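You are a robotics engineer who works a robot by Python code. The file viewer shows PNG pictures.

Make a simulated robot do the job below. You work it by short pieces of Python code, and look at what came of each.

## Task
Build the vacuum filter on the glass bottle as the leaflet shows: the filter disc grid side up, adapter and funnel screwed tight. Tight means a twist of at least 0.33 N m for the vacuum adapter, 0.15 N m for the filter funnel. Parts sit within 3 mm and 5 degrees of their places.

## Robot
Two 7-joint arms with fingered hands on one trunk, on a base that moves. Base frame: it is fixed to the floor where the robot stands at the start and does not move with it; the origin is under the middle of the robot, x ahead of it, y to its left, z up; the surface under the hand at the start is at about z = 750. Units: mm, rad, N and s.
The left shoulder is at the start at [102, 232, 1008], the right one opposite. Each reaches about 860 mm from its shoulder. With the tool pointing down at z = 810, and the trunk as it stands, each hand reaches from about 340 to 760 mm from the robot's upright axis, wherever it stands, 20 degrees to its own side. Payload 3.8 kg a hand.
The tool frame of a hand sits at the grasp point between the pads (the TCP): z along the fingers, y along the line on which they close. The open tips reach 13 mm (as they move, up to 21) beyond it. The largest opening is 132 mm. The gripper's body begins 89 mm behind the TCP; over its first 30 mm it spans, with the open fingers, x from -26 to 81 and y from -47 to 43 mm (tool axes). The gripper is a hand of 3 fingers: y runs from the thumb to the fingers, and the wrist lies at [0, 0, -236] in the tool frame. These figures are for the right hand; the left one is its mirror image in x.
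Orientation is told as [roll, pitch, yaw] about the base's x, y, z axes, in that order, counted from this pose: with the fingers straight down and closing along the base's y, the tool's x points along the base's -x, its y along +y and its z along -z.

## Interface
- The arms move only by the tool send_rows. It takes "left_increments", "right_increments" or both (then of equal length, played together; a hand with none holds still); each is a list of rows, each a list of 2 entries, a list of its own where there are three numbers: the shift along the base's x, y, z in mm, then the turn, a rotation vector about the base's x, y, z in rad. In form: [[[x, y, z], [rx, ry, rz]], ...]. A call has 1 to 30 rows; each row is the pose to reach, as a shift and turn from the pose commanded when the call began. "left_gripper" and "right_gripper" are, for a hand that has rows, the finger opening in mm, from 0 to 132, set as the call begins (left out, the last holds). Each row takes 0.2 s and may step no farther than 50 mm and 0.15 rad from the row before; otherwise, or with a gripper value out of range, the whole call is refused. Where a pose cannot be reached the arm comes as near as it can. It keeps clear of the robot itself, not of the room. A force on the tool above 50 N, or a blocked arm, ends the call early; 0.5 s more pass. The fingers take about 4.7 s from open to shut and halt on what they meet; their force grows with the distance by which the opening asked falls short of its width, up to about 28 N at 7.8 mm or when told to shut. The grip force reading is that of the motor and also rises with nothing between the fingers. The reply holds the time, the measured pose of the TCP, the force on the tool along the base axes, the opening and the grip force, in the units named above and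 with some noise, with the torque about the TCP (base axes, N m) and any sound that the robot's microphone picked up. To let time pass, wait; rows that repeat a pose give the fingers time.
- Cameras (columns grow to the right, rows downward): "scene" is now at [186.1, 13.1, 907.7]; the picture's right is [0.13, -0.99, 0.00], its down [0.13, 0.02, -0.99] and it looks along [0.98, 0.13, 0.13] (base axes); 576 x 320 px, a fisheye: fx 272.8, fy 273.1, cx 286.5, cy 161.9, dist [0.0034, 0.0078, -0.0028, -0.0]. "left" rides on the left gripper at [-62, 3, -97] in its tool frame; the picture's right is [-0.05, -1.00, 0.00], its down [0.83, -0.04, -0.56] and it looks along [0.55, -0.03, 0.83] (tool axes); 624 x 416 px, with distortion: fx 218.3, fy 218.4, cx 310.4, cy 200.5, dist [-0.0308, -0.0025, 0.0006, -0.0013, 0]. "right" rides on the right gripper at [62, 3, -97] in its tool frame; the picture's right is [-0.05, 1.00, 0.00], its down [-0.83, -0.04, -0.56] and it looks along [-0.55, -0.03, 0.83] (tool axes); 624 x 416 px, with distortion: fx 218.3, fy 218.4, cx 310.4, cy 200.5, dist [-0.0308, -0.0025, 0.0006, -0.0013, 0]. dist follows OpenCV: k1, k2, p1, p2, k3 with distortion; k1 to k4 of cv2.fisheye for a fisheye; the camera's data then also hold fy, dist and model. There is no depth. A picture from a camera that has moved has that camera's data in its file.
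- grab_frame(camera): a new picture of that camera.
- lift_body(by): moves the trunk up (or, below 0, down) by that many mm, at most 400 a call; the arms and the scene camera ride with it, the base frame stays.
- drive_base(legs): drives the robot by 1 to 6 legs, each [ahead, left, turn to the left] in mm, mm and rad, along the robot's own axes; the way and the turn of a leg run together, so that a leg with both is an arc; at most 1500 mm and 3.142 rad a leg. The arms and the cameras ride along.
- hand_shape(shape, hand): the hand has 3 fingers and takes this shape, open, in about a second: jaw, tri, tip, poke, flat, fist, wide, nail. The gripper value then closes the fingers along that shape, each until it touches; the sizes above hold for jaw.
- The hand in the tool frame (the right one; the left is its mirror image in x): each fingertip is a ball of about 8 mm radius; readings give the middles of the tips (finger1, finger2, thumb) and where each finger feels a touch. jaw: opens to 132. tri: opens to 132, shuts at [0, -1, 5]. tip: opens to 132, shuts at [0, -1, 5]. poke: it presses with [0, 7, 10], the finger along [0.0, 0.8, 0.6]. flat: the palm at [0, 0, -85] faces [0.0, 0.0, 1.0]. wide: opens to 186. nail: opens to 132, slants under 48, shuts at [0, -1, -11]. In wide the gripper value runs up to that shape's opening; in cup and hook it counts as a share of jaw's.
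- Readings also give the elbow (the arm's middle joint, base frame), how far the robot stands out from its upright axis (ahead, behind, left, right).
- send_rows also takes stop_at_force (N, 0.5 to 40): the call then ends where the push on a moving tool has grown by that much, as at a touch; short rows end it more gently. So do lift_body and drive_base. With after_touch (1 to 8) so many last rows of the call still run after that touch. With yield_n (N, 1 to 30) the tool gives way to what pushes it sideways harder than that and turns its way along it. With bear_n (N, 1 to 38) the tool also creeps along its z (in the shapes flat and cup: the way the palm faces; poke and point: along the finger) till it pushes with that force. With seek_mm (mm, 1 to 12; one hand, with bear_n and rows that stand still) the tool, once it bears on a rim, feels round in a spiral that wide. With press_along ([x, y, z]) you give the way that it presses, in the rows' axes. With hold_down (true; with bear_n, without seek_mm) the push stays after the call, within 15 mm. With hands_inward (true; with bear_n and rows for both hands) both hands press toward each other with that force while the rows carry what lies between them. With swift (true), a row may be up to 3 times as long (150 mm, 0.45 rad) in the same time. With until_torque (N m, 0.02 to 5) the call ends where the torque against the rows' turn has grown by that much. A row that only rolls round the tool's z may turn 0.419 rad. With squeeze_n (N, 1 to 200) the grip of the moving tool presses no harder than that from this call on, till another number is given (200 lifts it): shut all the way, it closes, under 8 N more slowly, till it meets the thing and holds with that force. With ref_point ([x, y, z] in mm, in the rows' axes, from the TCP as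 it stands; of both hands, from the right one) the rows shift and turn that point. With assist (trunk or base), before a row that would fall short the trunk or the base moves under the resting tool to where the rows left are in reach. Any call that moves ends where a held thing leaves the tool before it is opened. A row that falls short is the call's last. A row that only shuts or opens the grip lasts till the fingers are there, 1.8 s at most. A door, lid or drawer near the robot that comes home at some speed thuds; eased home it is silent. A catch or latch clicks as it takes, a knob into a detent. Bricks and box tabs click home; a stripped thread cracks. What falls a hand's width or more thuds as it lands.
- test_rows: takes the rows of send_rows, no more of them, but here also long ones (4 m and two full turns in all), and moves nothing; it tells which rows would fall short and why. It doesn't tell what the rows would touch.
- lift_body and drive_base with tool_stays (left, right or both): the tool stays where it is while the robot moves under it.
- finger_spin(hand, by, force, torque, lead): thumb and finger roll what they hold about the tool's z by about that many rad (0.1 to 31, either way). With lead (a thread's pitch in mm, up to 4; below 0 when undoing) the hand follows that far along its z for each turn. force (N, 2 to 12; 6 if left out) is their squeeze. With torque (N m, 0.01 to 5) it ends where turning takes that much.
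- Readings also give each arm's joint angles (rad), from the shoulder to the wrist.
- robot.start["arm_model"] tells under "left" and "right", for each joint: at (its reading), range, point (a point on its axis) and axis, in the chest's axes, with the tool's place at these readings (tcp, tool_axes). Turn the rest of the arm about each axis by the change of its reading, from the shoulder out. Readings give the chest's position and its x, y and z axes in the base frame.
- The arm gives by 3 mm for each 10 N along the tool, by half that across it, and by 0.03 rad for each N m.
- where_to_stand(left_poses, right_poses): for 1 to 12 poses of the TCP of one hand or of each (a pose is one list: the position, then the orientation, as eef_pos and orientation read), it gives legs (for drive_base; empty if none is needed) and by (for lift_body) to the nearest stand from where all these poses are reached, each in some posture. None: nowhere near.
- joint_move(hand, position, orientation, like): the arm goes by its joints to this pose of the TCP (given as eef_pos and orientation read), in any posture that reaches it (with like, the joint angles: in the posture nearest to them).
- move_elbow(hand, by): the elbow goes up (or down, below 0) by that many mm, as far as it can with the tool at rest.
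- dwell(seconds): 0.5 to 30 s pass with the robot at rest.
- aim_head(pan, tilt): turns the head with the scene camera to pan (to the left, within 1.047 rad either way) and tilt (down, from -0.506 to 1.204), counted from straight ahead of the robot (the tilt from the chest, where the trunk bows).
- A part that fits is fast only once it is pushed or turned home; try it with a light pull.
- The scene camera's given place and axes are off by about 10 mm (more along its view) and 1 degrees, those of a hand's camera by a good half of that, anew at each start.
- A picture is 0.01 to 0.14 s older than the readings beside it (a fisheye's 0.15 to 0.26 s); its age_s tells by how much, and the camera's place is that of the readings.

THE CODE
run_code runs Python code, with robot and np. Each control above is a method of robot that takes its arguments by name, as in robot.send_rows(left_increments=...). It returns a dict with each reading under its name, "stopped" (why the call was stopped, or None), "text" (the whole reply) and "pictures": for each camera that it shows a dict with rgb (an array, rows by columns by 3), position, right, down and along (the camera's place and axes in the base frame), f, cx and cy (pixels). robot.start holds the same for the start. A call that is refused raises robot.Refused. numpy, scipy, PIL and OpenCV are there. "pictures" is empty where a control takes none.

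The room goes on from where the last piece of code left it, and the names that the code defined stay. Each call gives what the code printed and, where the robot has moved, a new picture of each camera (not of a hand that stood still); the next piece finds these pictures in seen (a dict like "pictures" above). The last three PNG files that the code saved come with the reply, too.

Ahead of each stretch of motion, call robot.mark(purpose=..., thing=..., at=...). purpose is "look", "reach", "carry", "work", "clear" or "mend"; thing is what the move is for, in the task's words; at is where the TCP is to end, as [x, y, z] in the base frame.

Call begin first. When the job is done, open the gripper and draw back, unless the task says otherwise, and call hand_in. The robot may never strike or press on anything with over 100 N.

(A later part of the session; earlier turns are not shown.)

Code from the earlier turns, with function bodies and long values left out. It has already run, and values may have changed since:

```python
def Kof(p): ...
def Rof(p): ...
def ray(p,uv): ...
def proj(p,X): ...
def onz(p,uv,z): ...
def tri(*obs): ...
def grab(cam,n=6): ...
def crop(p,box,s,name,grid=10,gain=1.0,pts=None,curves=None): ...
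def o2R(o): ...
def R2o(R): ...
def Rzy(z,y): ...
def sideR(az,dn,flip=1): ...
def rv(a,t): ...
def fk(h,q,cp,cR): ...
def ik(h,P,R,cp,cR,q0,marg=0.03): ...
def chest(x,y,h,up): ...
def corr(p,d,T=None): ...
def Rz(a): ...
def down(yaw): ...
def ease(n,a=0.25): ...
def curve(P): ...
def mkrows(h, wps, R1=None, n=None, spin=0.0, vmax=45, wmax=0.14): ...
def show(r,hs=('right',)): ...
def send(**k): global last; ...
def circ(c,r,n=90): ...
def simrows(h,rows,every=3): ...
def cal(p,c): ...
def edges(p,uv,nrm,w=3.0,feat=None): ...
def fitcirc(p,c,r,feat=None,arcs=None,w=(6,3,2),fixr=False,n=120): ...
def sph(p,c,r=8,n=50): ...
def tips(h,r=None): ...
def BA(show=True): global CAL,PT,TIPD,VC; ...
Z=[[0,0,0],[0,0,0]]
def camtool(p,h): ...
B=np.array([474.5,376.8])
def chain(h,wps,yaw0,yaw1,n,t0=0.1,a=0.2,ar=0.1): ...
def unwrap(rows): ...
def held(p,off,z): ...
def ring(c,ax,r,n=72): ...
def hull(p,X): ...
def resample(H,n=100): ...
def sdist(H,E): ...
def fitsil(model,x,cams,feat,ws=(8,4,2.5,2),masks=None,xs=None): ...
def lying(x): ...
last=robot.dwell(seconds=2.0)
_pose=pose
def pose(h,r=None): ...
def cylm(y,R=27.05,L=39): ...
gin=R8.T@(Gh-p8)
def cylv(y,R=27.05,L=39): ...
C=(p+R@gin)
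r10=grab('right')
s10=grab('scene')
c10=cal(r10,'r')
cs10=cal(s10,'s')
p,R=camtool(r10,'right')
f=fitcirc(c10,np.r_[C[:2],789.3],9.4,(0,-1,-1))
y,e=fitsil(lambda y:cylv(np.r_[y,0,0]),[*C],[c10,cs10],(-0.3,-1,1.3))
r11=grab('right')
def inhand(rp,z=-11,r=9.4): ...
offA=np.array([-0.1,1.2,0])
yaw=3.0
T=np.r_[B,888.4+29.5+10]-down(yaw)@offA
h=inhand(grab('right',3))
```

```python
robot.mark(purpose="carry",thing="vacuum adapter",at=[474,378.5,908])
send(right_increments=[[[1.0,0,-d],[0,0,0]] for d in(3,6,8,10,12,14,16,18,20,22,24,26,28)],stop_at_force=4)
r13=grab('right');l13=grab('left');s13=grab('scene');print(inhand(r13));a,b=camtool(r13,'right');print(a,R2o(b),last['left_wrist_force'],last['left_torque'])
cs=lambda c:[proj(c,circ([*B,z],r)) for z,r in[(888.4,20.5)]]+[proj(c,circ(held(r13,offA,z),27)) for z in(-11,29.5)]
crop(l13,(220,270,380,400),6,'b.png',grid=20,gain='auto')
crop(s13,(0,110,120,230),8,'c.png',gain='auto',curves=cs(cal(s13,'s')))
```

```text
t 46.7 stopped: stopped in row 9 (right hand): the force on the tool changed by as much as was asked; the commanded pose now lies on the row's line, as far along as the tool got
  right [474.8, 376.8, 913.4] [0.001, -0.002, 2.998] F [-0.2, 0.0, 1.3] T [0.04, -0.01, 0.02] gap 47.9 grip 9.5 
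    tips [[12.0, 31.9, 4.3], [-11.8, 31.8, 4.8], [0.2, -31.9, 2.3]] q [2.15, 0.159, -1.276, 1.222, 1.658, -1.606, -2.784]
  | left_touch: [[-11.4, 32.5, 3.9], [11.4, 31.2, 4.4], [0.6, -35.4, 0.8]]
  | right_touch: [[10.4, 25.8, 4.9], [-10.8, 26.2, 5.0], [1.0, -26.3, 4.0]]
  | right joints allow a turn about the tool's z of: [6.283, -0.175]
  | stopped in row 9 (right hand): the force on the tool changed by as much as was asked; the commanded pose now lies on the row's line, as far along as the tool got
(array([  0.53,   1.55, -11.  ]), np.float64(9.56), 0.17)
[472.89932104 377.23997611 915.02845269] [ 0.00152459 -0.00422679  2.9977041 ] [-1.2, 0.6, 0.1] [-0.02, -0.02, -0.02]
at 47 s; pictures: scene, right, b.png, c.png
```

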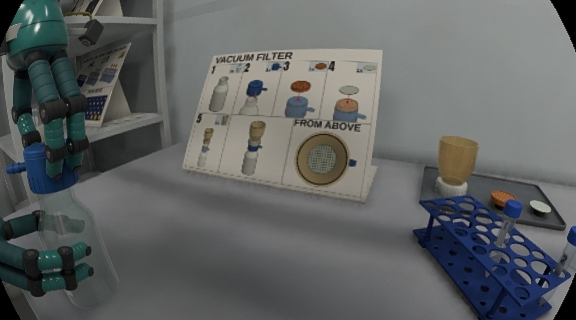

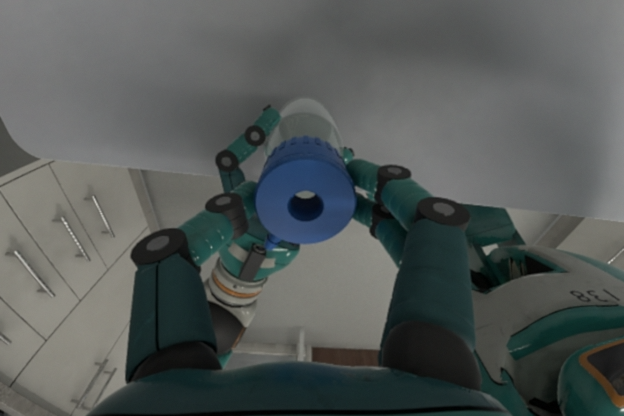

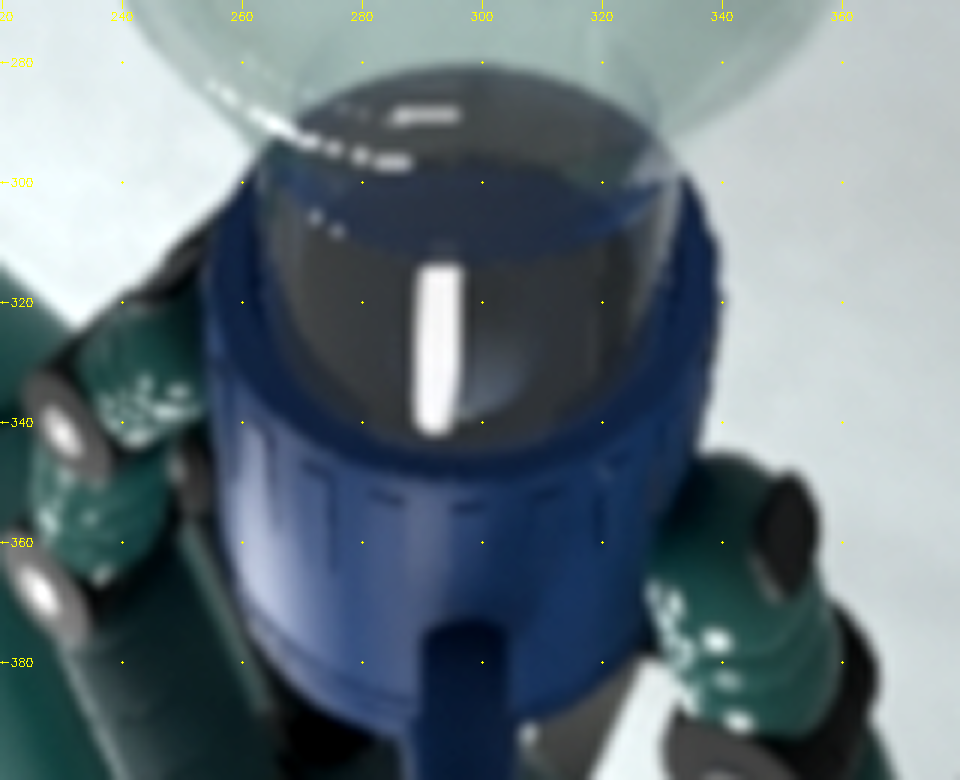

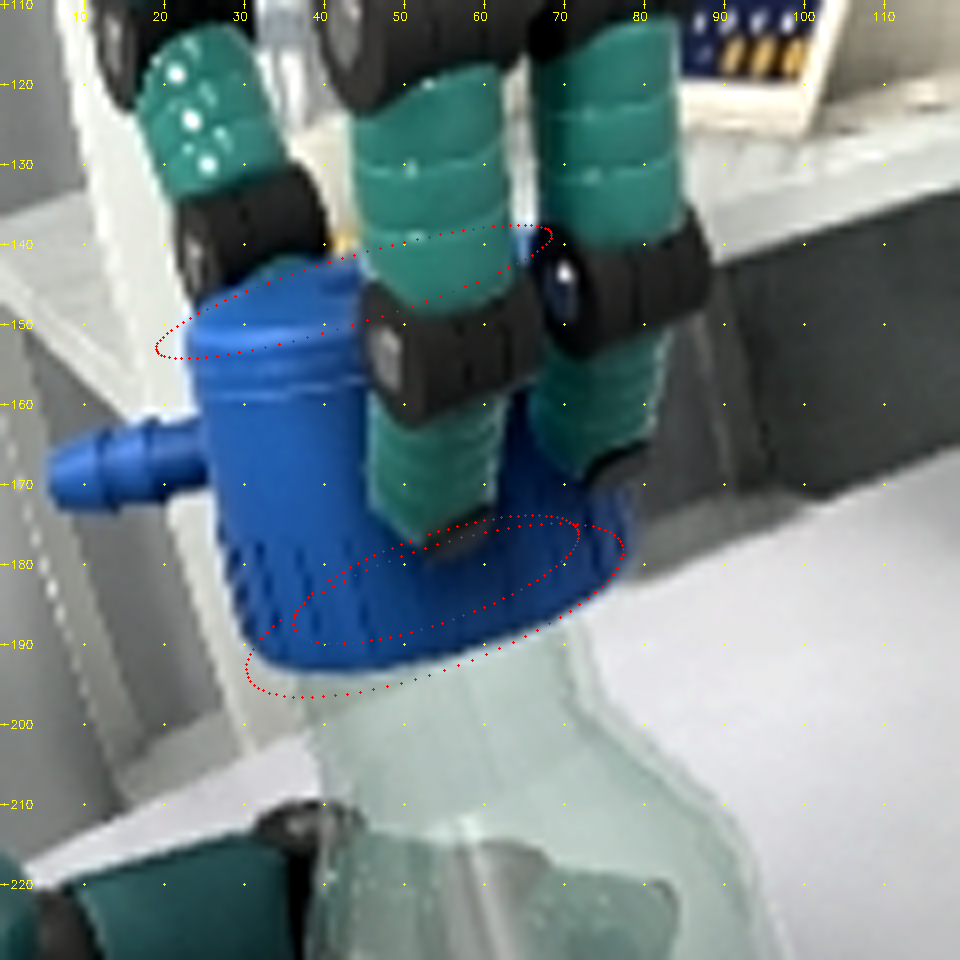

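```python
def screw(ang,step=0.14,off=(0.2,1.2,0),bear=4,tq=0.2,lead=0.0,shift=(0,0,0),**k):
    p,R=_pose('right',last);o=R@np.array(off,float);n=int(np.ceil(abs(ang)/step-1e-9))
    rows=[[(o-Rz(-a)@o+np.array(shift)*min(1,(i+1)/3)+[0,0,-lead*a/2/np.pi]).tolist(),[0,0,-a]] for i,a in enumerate(np.linspace(0,ang,n+1)[1:])]
    if bear: k['bear_n']=bear
    if tq: k['until_torque']=tq
    r=send(right_increments=rows,**k);print('  LEFT',r['left_eef_pos'],r['left_orientation'],r['left_wrist_force'],r['left_torque']);return r
def look():
    global rr_,ll_,ss_
    rr_=grab('right',3);ll_=grab('left',4);ss_=grab('scene',4);a,b=camtool(rr_,'right');print('camtool',a.round(1),R2o(b).round(3))
    crop(ll_,(200,220,400,416),5,'b.png',grid=20,gain='auto')
    crop(ss_,(0,110,120,230),8,'c.png',gain='auto')
robot.mark(purpose="work",thing="vacuum adapter: screw it onto the bottle",at=[474.5,377,908])
screw(1.12);look();print(inhand(rr_))
```

```text
t 48.8 stopped: None
  right [473.4, 377.8, 906.8] [0.005, -0.003, 1.877] F [-1.5, 2.2, 2.5] T [-0.01, 0.14, 0.12] gap 47.9 grip 10.4 
    tips [[12.0, 31.9, 4.3], [-12.0, 31.6, 5.5], [-0.3, -32.6, 4.0]] q [2.126, 0.152, -1.269, 1.223, 1.634, -1.606, -1.662]
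  | left_touch: [[-12.6, 32.5, 3.8], [10.9, 30.9, 3.6], [-0.1, -35.1, 1.1]]
  | right_touch: [[10.4, 25.8, 5.1], [-10.1, 25.7, 4.7], [1.0, -26.1, 4.2]]
  | right joints allow a turn about the tool's z of: [4.712, -1.222]
  LEFT [475.3, 374.9, 818.6] [-0.006, 1.287, 2.432] [1.9, -1.1, 0.9] [0.08, 0.02, -0.08]
camtool [475.9 378.4 906.9] [ 0.006 -0.003  1.875]
(array([ -0.22,   1.05, -10.99]), np.float64(9.53), 0.19)
at 49 s; pictures: scene, right, b.png, c.png
```

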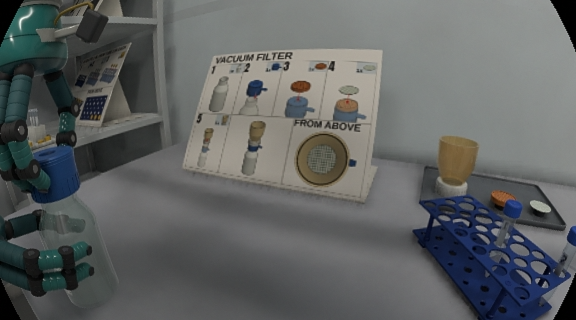

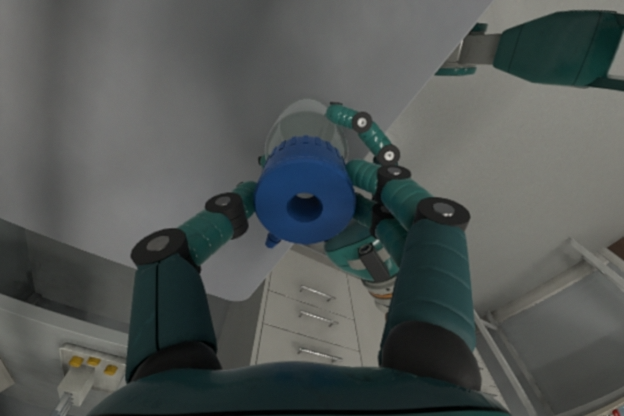

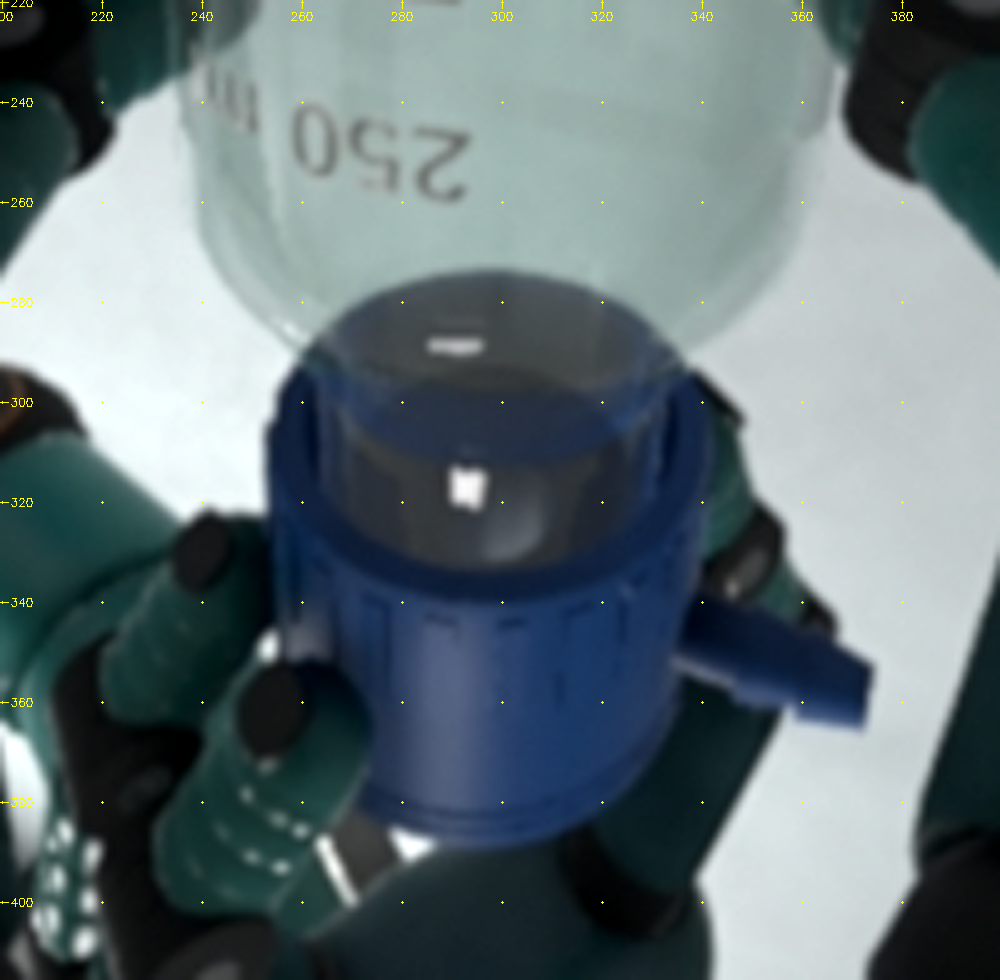

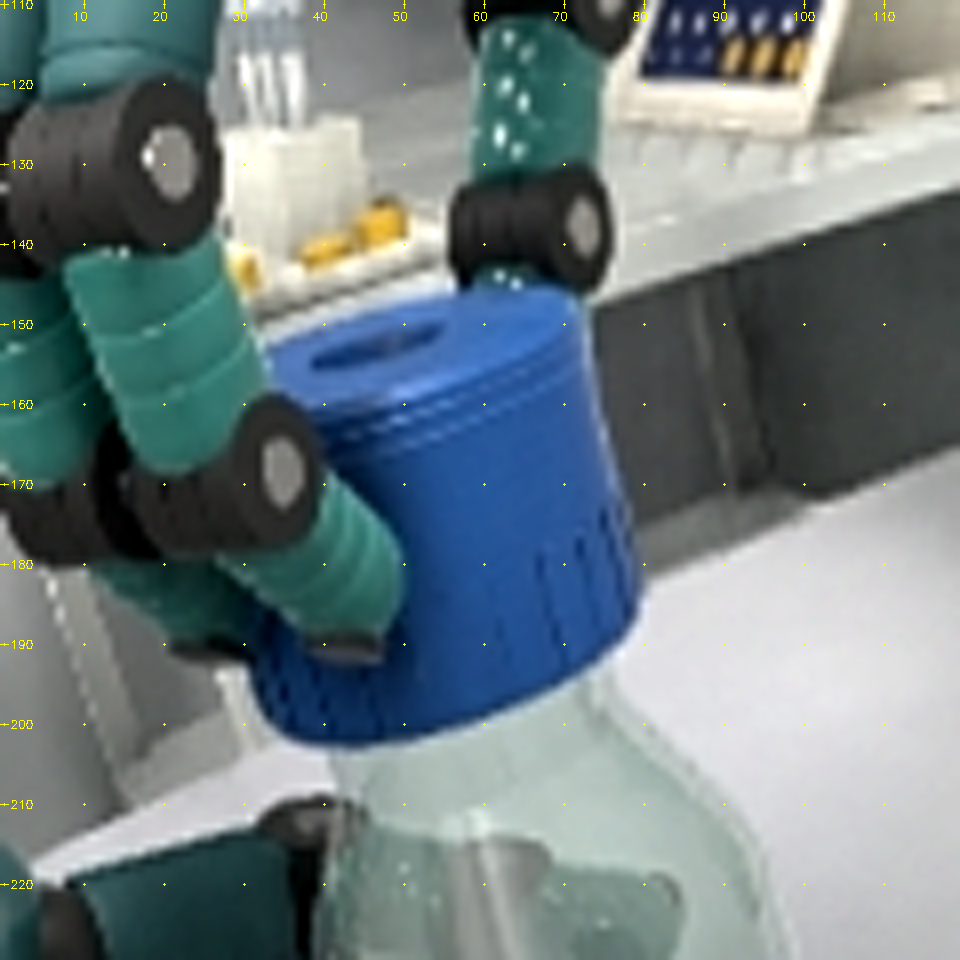

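```python
screw(1.96,tq=0.13,shift=(-0.4,0.5,0));look();print(inhand(rr_))
```

```text
t 52.1 stopped: None
  right [473.7, 376.1, 905.9] [0.008, 0.006, -0.08] F [-2.0, 3.0, 2.8] T [0.1, 0.04, 0.04] gap 48.1 grip 9.9 
    tips [[12.0, 31.9, 4.3], [-12.3, 31.6, 4.9], [-0.3, -32.6, 4.0]] q [2.093, 0.154, -1.232, 1.248, 1.59, -1.627, 0.312]
  | left_touch: [[-12.5, 32.5, 4.6], [11.8, 31.1, 3.7], [-0.4, -35.2, 0.9]]
  | right_touch: [[10.5, 26.0, 4.7], [-10.1, 26.0, 4.7], [0.6, -26.0, 4.4]]
  | right joints allow a turn about the tool's z of: [2.618, -3.316]
  LEFT [475.2, 375.0, 818.4] [0.001, 1.287, 2.438] [2.0, -0.8, -0.3] [0.02, 0.01, -0.06]
camtool [473.4 375.2 906.5] [ 0.009  0.006 -0.083]
(array([ -0.24,   1.04, -10.99]), np.float64(9.34), 0.44)
at 52 s; pictures: scene, right, b.png, c.png
```

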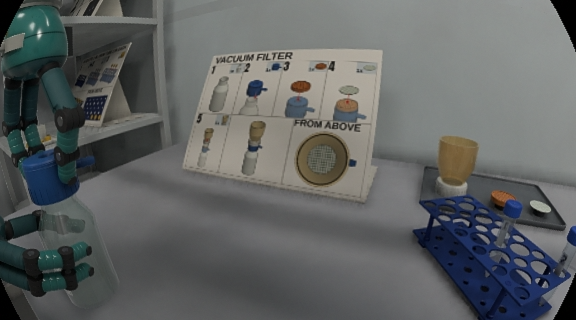

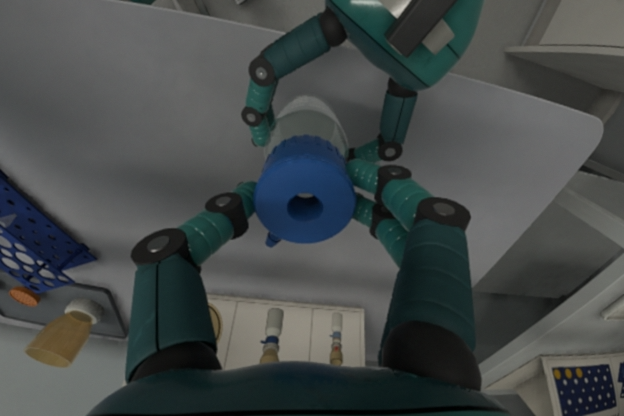

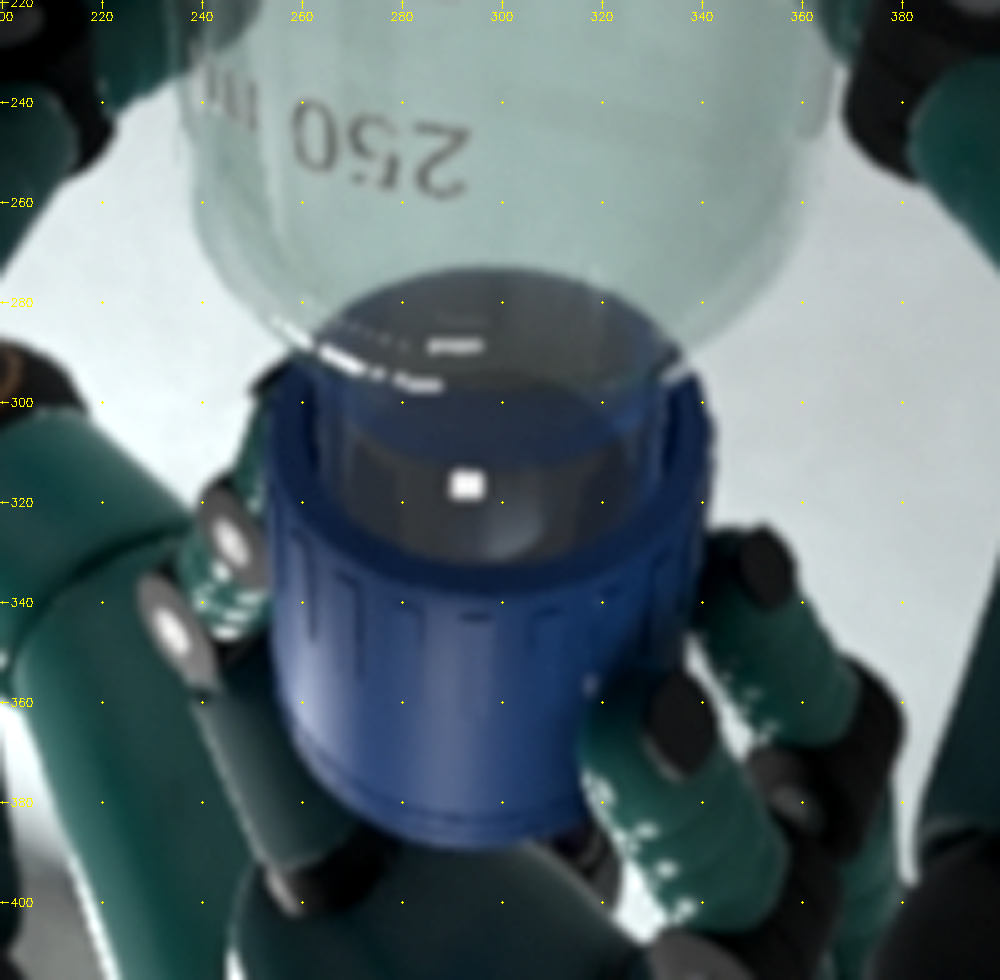

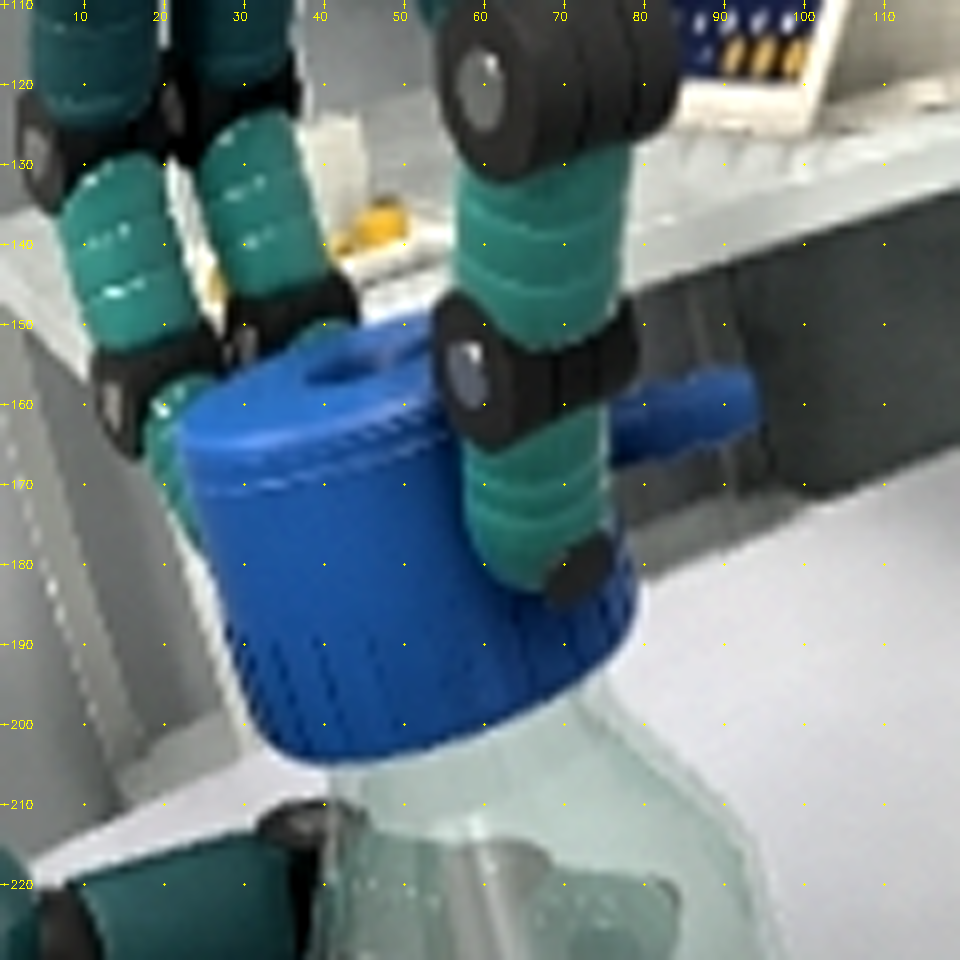

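```python
screw(2.55,tq=0.15,shift=(-0.5,0.8,0));look();print(inhand(rr_))
```

```text
t 56.3 stopped: None
  right [471.1, 378.6, 902.5] [0.0, 0.005, -2.63] F [-1.3, 0.9, 2.4] T [-0.03, -0.05, 0.08] gap 48.1 grip 10.3 
    tips [[12.0, 31.9, 4.3], [-12.5, 30.9, 4.7], [0.6, -32.3, 4.0]] q [2.044, 0.117, -1.159, 1.234, 1.499, -1.695, 2.861]
  | left_touch: [[-12.4, 33.1, 3.8], [10.9, 30.5, 4.9], [0.2, -34.9, 1.0]]
  | right_touch: [[10.1, 25.6, 4.8], [-10.1, 25.5, 5.3], [1.5, -26.8, 4.2]]
  | right joints allow a turn about the tool's z of: [0.175, -5.76]
  LEFT [475.2, 375.0, 818.4] [0.004, 1.287, 2.44] [1.6, -0.8, 0.0] [0.05, 0.03, -0.08]
camtool [470.7 377.8 903.1] [ 0.001  0.004 -2.633]
(array([ -0.31,   0.55, -11.  ]), np.float64(9.47), 0.19)
at 56 s; pictures: scene, right, b.png, c.png
```

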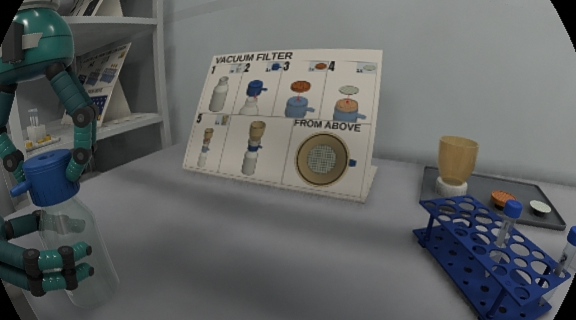

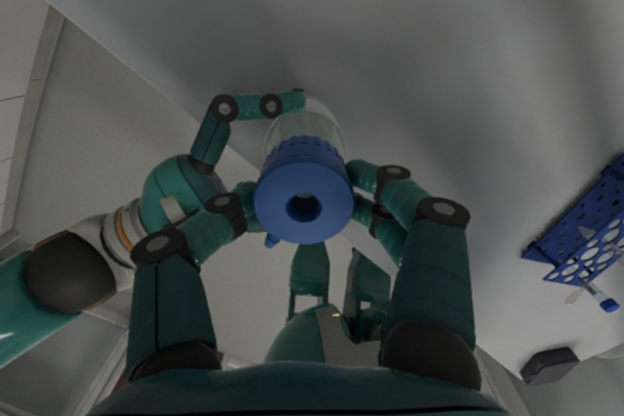

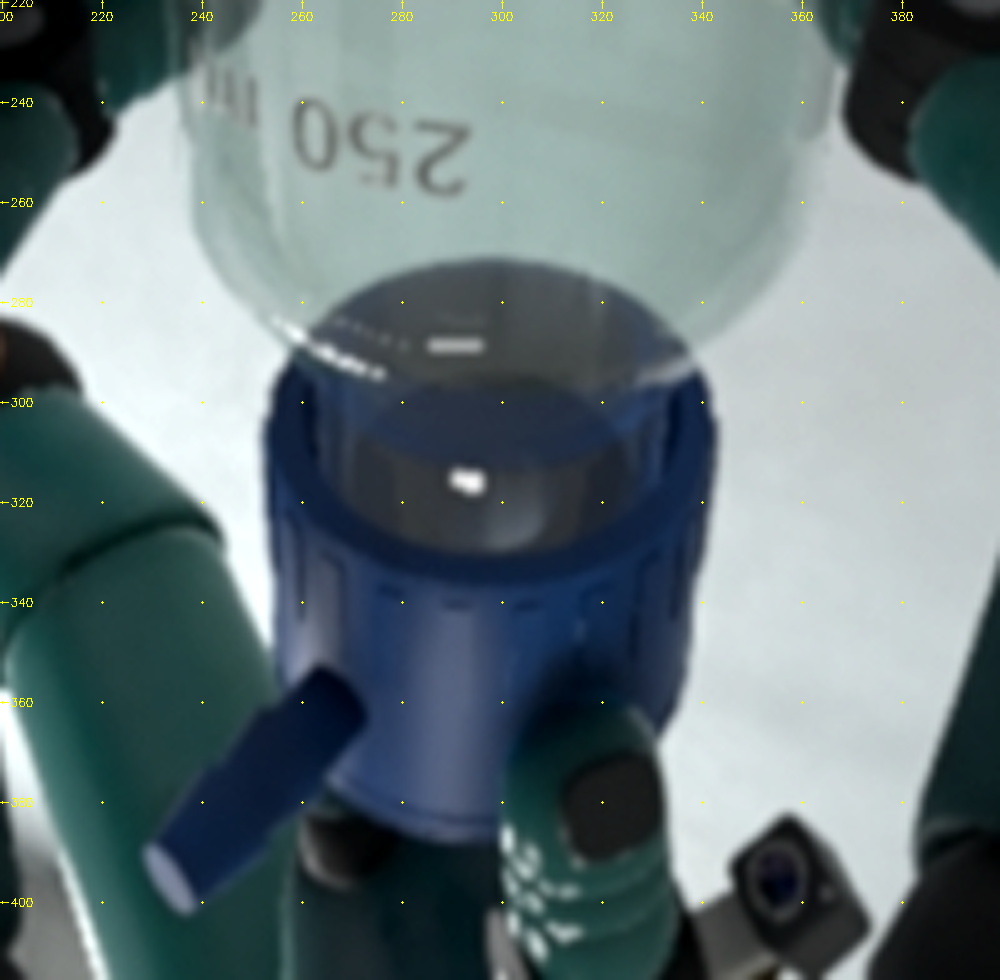

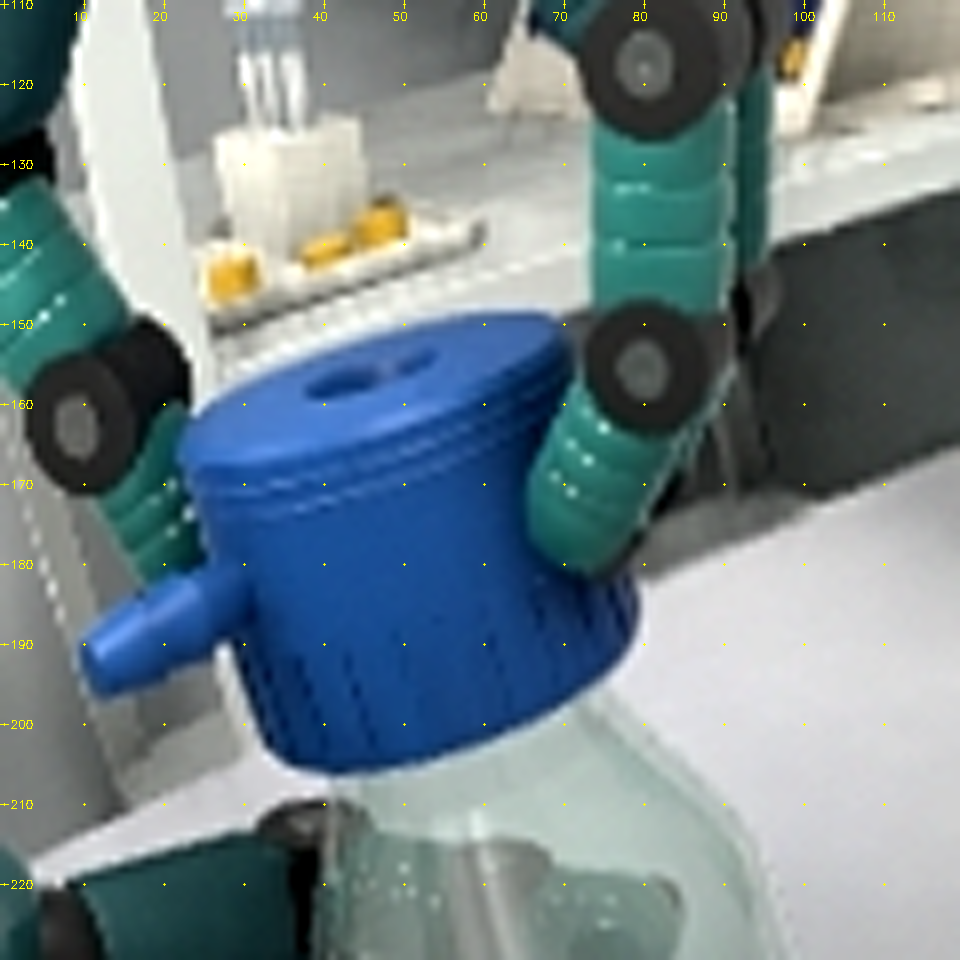

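```python
def rewind(ang,lift,opening,off=(0.2,1.2,0),shift=(0,0,0),step=0.4):
    p,R=_pose('right',last);o=R@np.array(off,float);n=int(np.ceil(ang/step))+1
    end=o-Rz(ang)@o+np.array(shift,float)
    s=np.r_[0.5,np.ones(n-2),0.5].cumsum()/(n-1)
    rows=[Z]
    if lift: rows+=[[(end*.5+[0,0,lift*.55]).tolist(),[0,0,0]],[(end+[0,0,lift]).tolist(),[0,0,0]]]
    else: rows+=[[end.tolist(),[0,0,0]]]
    rows+=[[(end+[0,0,lift]).tolist(),[0,0,ang*k]] for k in s]
    if lift: rows+=[[(end+[0,0,lift*k]).tolist(),[0,0,ang]] for k in(.6,.2,0)]
    return send(right_increments=rows,right_gripper=opening)
rewind(5.55,19,70,shift=(-0.3,0.2,0.8));look();print(inhand(rr_))
```

```text
t 61.6 stopped: None
  right [472.8, 379.6, 901.8] [0.005, 0.002, 2.92] F [-0.8, -0.4, -0.2] T [0.02, 0.0, 0.01] gap 68.5 grip 0.0 
    tips [[12.0, 42.0, 4.3], [-11.6, 41.6, 4.8], [0.2, -44.7, 3.7]] q [2.058, 0.113, -1.18, 1.211, 1.525, -1.681, -2.704]
  | left_touch: [[-11.1, 32.6, 4.1], [11.2, 31.2, 4.3], [0.0, -34.6, 0.9]]
  | right joints allow a turn about the tool's z of: [5.76, -0.175]
camtool [472.8 379.7 903.7] [0.004 0.    2.922]
(array([ -1.73,   0.53, -11.  ]), np.float64(9.49), 0.18)
at 62 s; pictures: scene, right, b.png, c.png
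```

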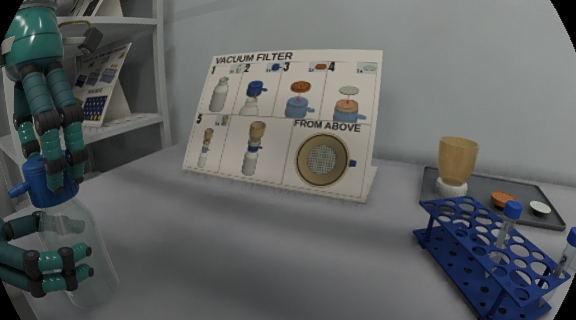

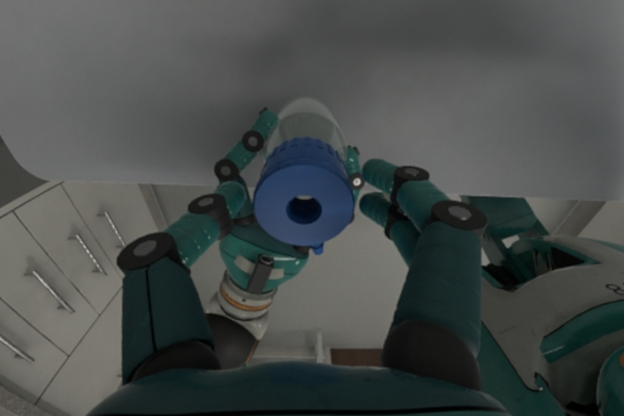

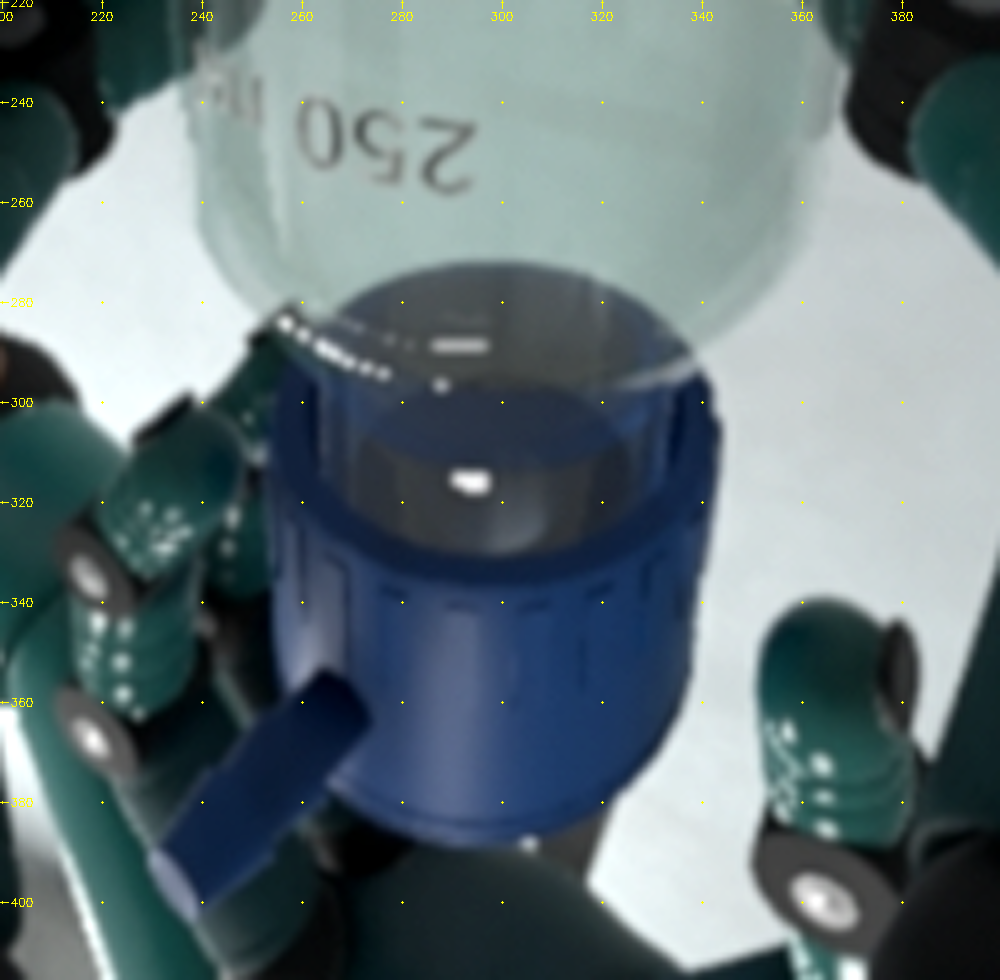

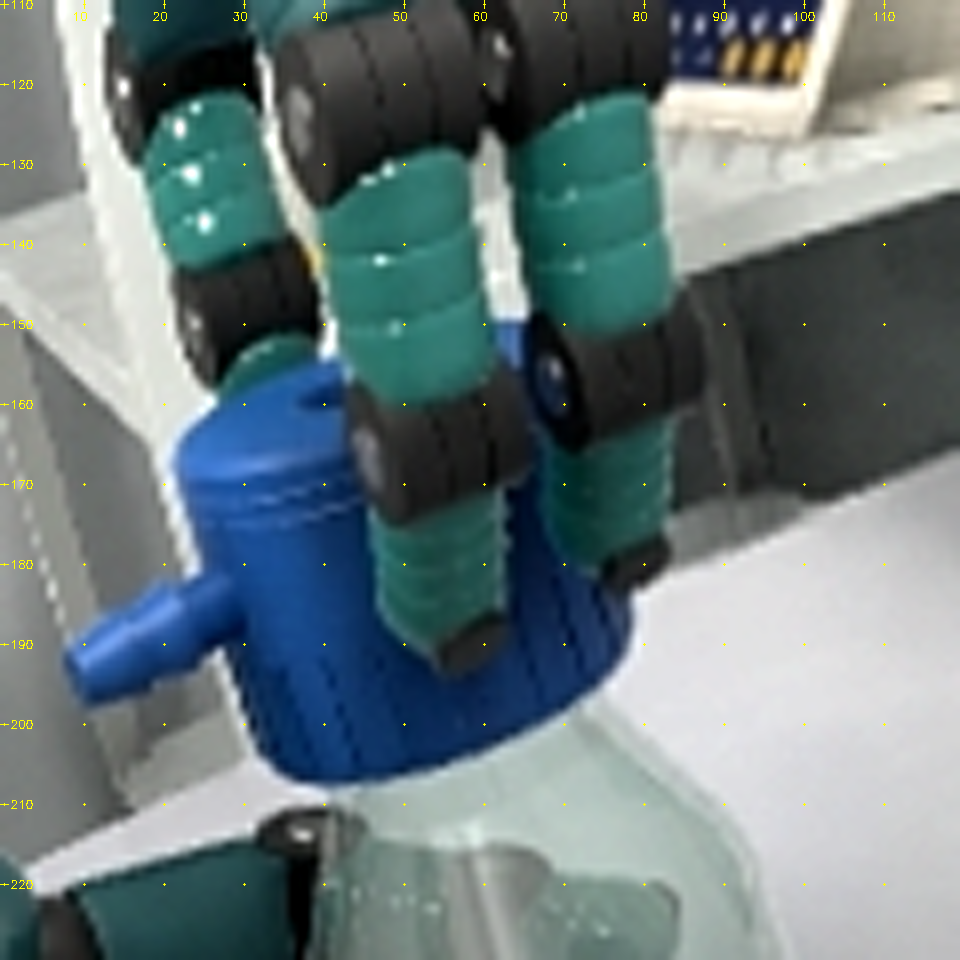

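```python
p,R=_pose('right',last);d=R@np.array([-1.2,-0.5,0])
send(right_increments=[[d.tolist(),[0,0,0]]]*5,right_gripper=0,squeeze_n=18)
print(inhand(grab('right',3)))
if last['right_grip_force']>12:
    screw(2.8,step=0.11,tq=0.2,off=(0,1.1,0),bear=3);look();print(inhand(rr_))
```

```text
t 63.1 stopped: None
  right [471.7, 380.0, 902.1] [0.004, 0.001, 2.918] F [0.0, 0.4, -0.7] T [-0.04, 0.04, -0.02] gap 47.6 grip 18.1 
    tips [[12.3, 30.5, 5.4], [-11.8, 31.4, 4.4], [-0.2, -31.8, 4.0]] q [2.058, 0.113, -1.18, 1.213, 1.524, -1.681, -2.698]
  | left_mean force: [-0.05, 0.0, 0.06]
  | left_touch: [[-11.7, 33.0, 4.1], [10.7, 31.7, 4.3], [0.3, -34.8, 0.8]]
  | right_mean force: [-0.02, 0.32, 0.05]
  | right_touch: [[8.6, 25.5, 5.0], [-10.3, 26.7, 5.3], [-1.9, -25.5, 3.7]]
  | right joints allow a turn about the tool's z of: [5.76, -0.175]
(array([ -1.06,   0.48, -11.  ]), np.float64(9.45), 0.25)
t 68.7 stopped: None
  right [471.8, 377.7, 900.6] [0.008, 0.001, 0.122] F [0.7, 0.0, 2.6] T [0.05, 0.05, 0.05] gap 47.0 grip 18.4 
    tips [[12.3, 30.5, 5.4], [-11.8, 31.4, 4.4], [-0.2, -31.8, 4.0]] q [1.958, 0.079, -1.044, 1.232, 1.374, -1.78, 0.093]
  | left_touch: [[-12.4, 32.2, 3.9], [10.9, 31.4, 3.0], [0.6, -35.0, 1.5]]
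  | right_touch: [[9.2, 25.5, 5.3], [-10.3, 26.4, 4.3], [-0.9, -25.7, 4.2]]
  | right joints allow a turn about the tool's z of: [2.967, -2.967]
  LEFT [474.7, 375.2, 818.3] [0.003, 1.288, 2.439] [-1.6, -0.4, -0.8] [0.02, 0.0, -0.11]
camtool [472.1 377.3 902.3] [ 0.007 -0.001  0.122]
(array([ -0.98,   0.57, -11.  ]), np.float64(9.56), 0.25)
at 69 s; pictures: scene, right, b.png, c.png
```

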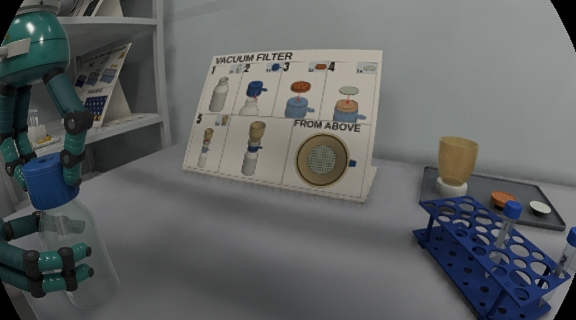

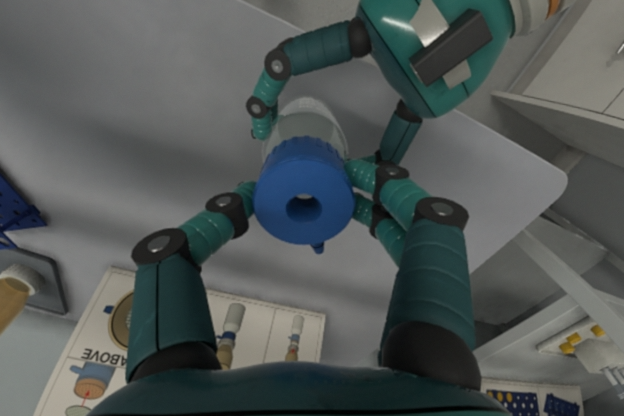

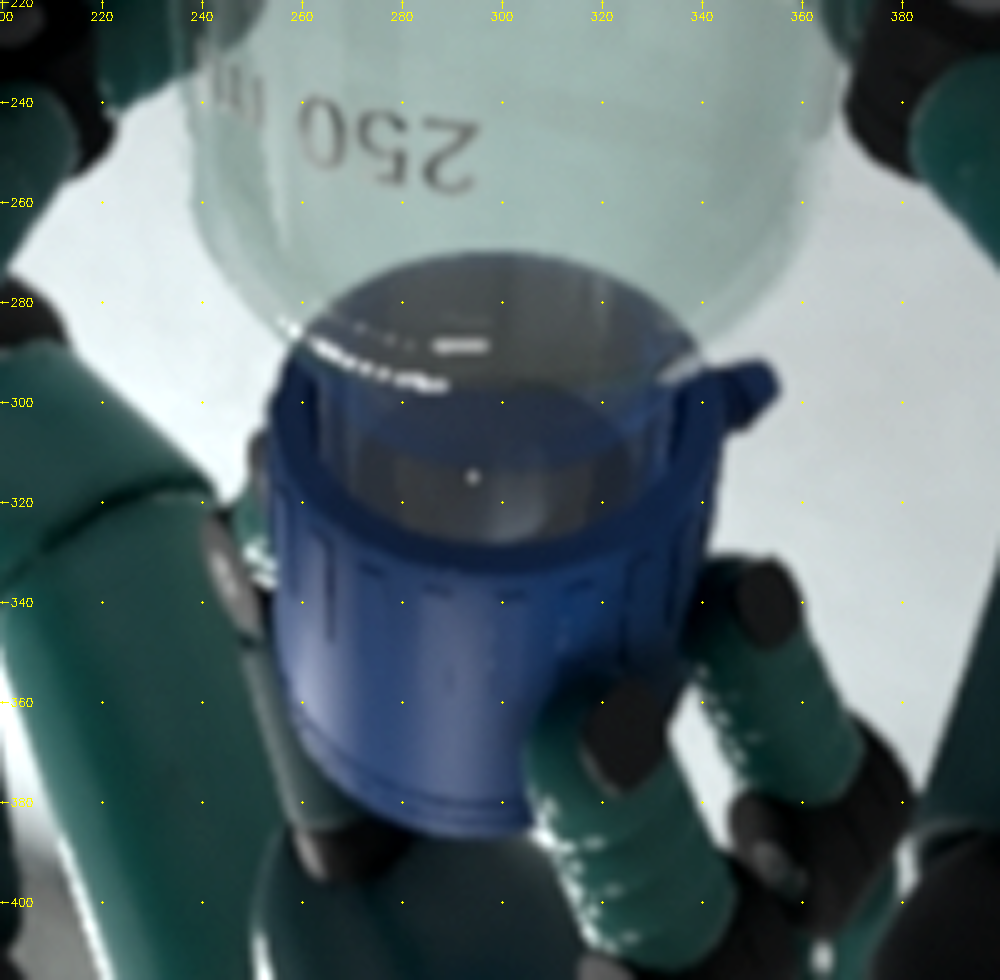

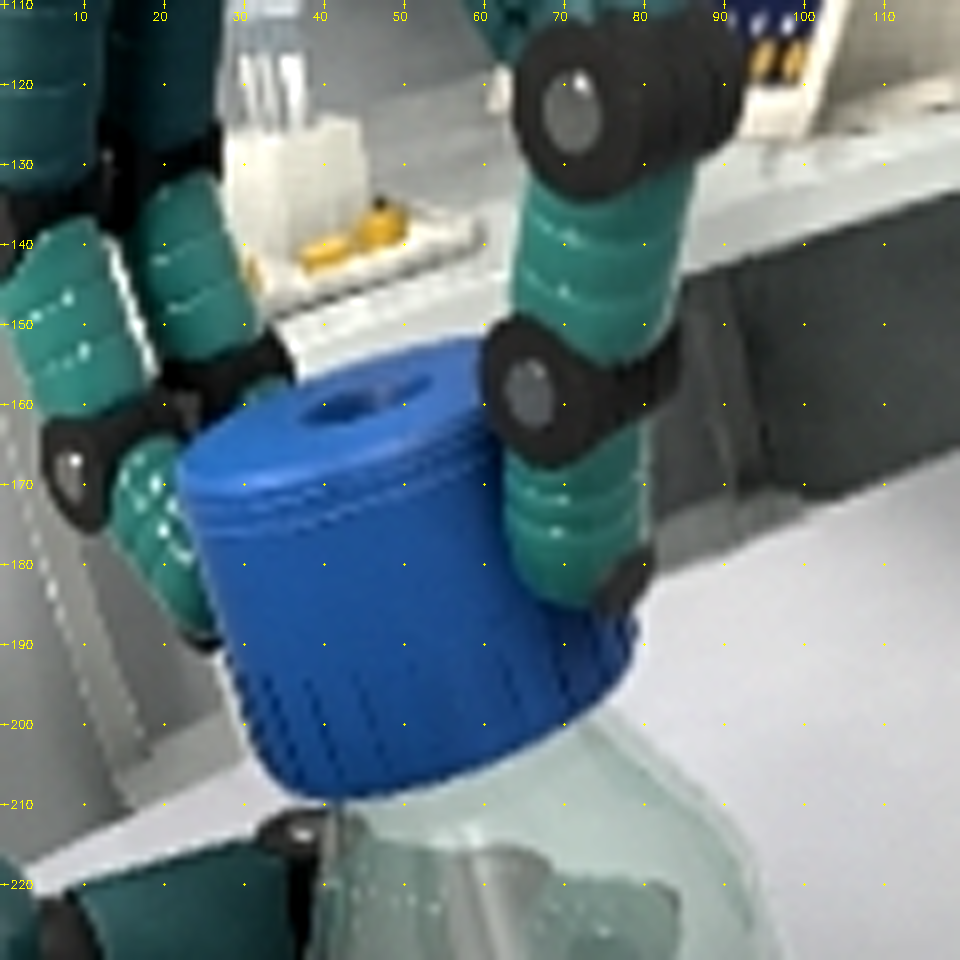

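```python
screw(2.7,step=0.09,tq=0.17,off=(-0.7,0.9,0),bear=3);look();print(inhand(rr_))
```

```text
t 73.0 stopped: stopped in row 20 (right hand): the torque grew by the amount asked; the commanded pose is now the measured one
  right [471.2, 378.9, 898.5] [0.0, 0.001, -1.488] F [0.3, 0.3, 0.6] T [0.01, 0.0, -0.22] gap 47.4 grip 18.1 
    tips [[11.7, 30.5, 5.1], [-11.8, 31.4, 4.4], [-0.2, -31.8, 4.0]] q [1.876, 0.017, -0.915, 1.223, 1.22, -1.888, 1.67]
  | left_touch: [[-11.4, 32.2, 3.2], [11.8, 29.8, 2.9], [-0.4, -36.6, 1.1]]
  | right_touch: [[8.4, 25.6, 4.6], [-10.5, 25.6, 5.1], [-1.6, -25.9, 3.5]]
  | right joints allow a turn about the tool's z of: [1.396, -4.712]
  | stopped in row 20 (right hand): the torque grew by the amount asked; the commanded pose is now the measured one
  LEFT [474.4, 375.1, 818.3] [-0.004, 1.289, 2.43] [0.0, -0.7, 0.0] [0.02, -0.05, 0.19]
camtool [471.1 377.4 899.5] [ 0.001  0.001 -1.489]
(array([ -1.13,   0.17, -11.  ]), np.float64(9.48), 0.21)
at 73 s; pictures: scene, right, b.png, c.png
```

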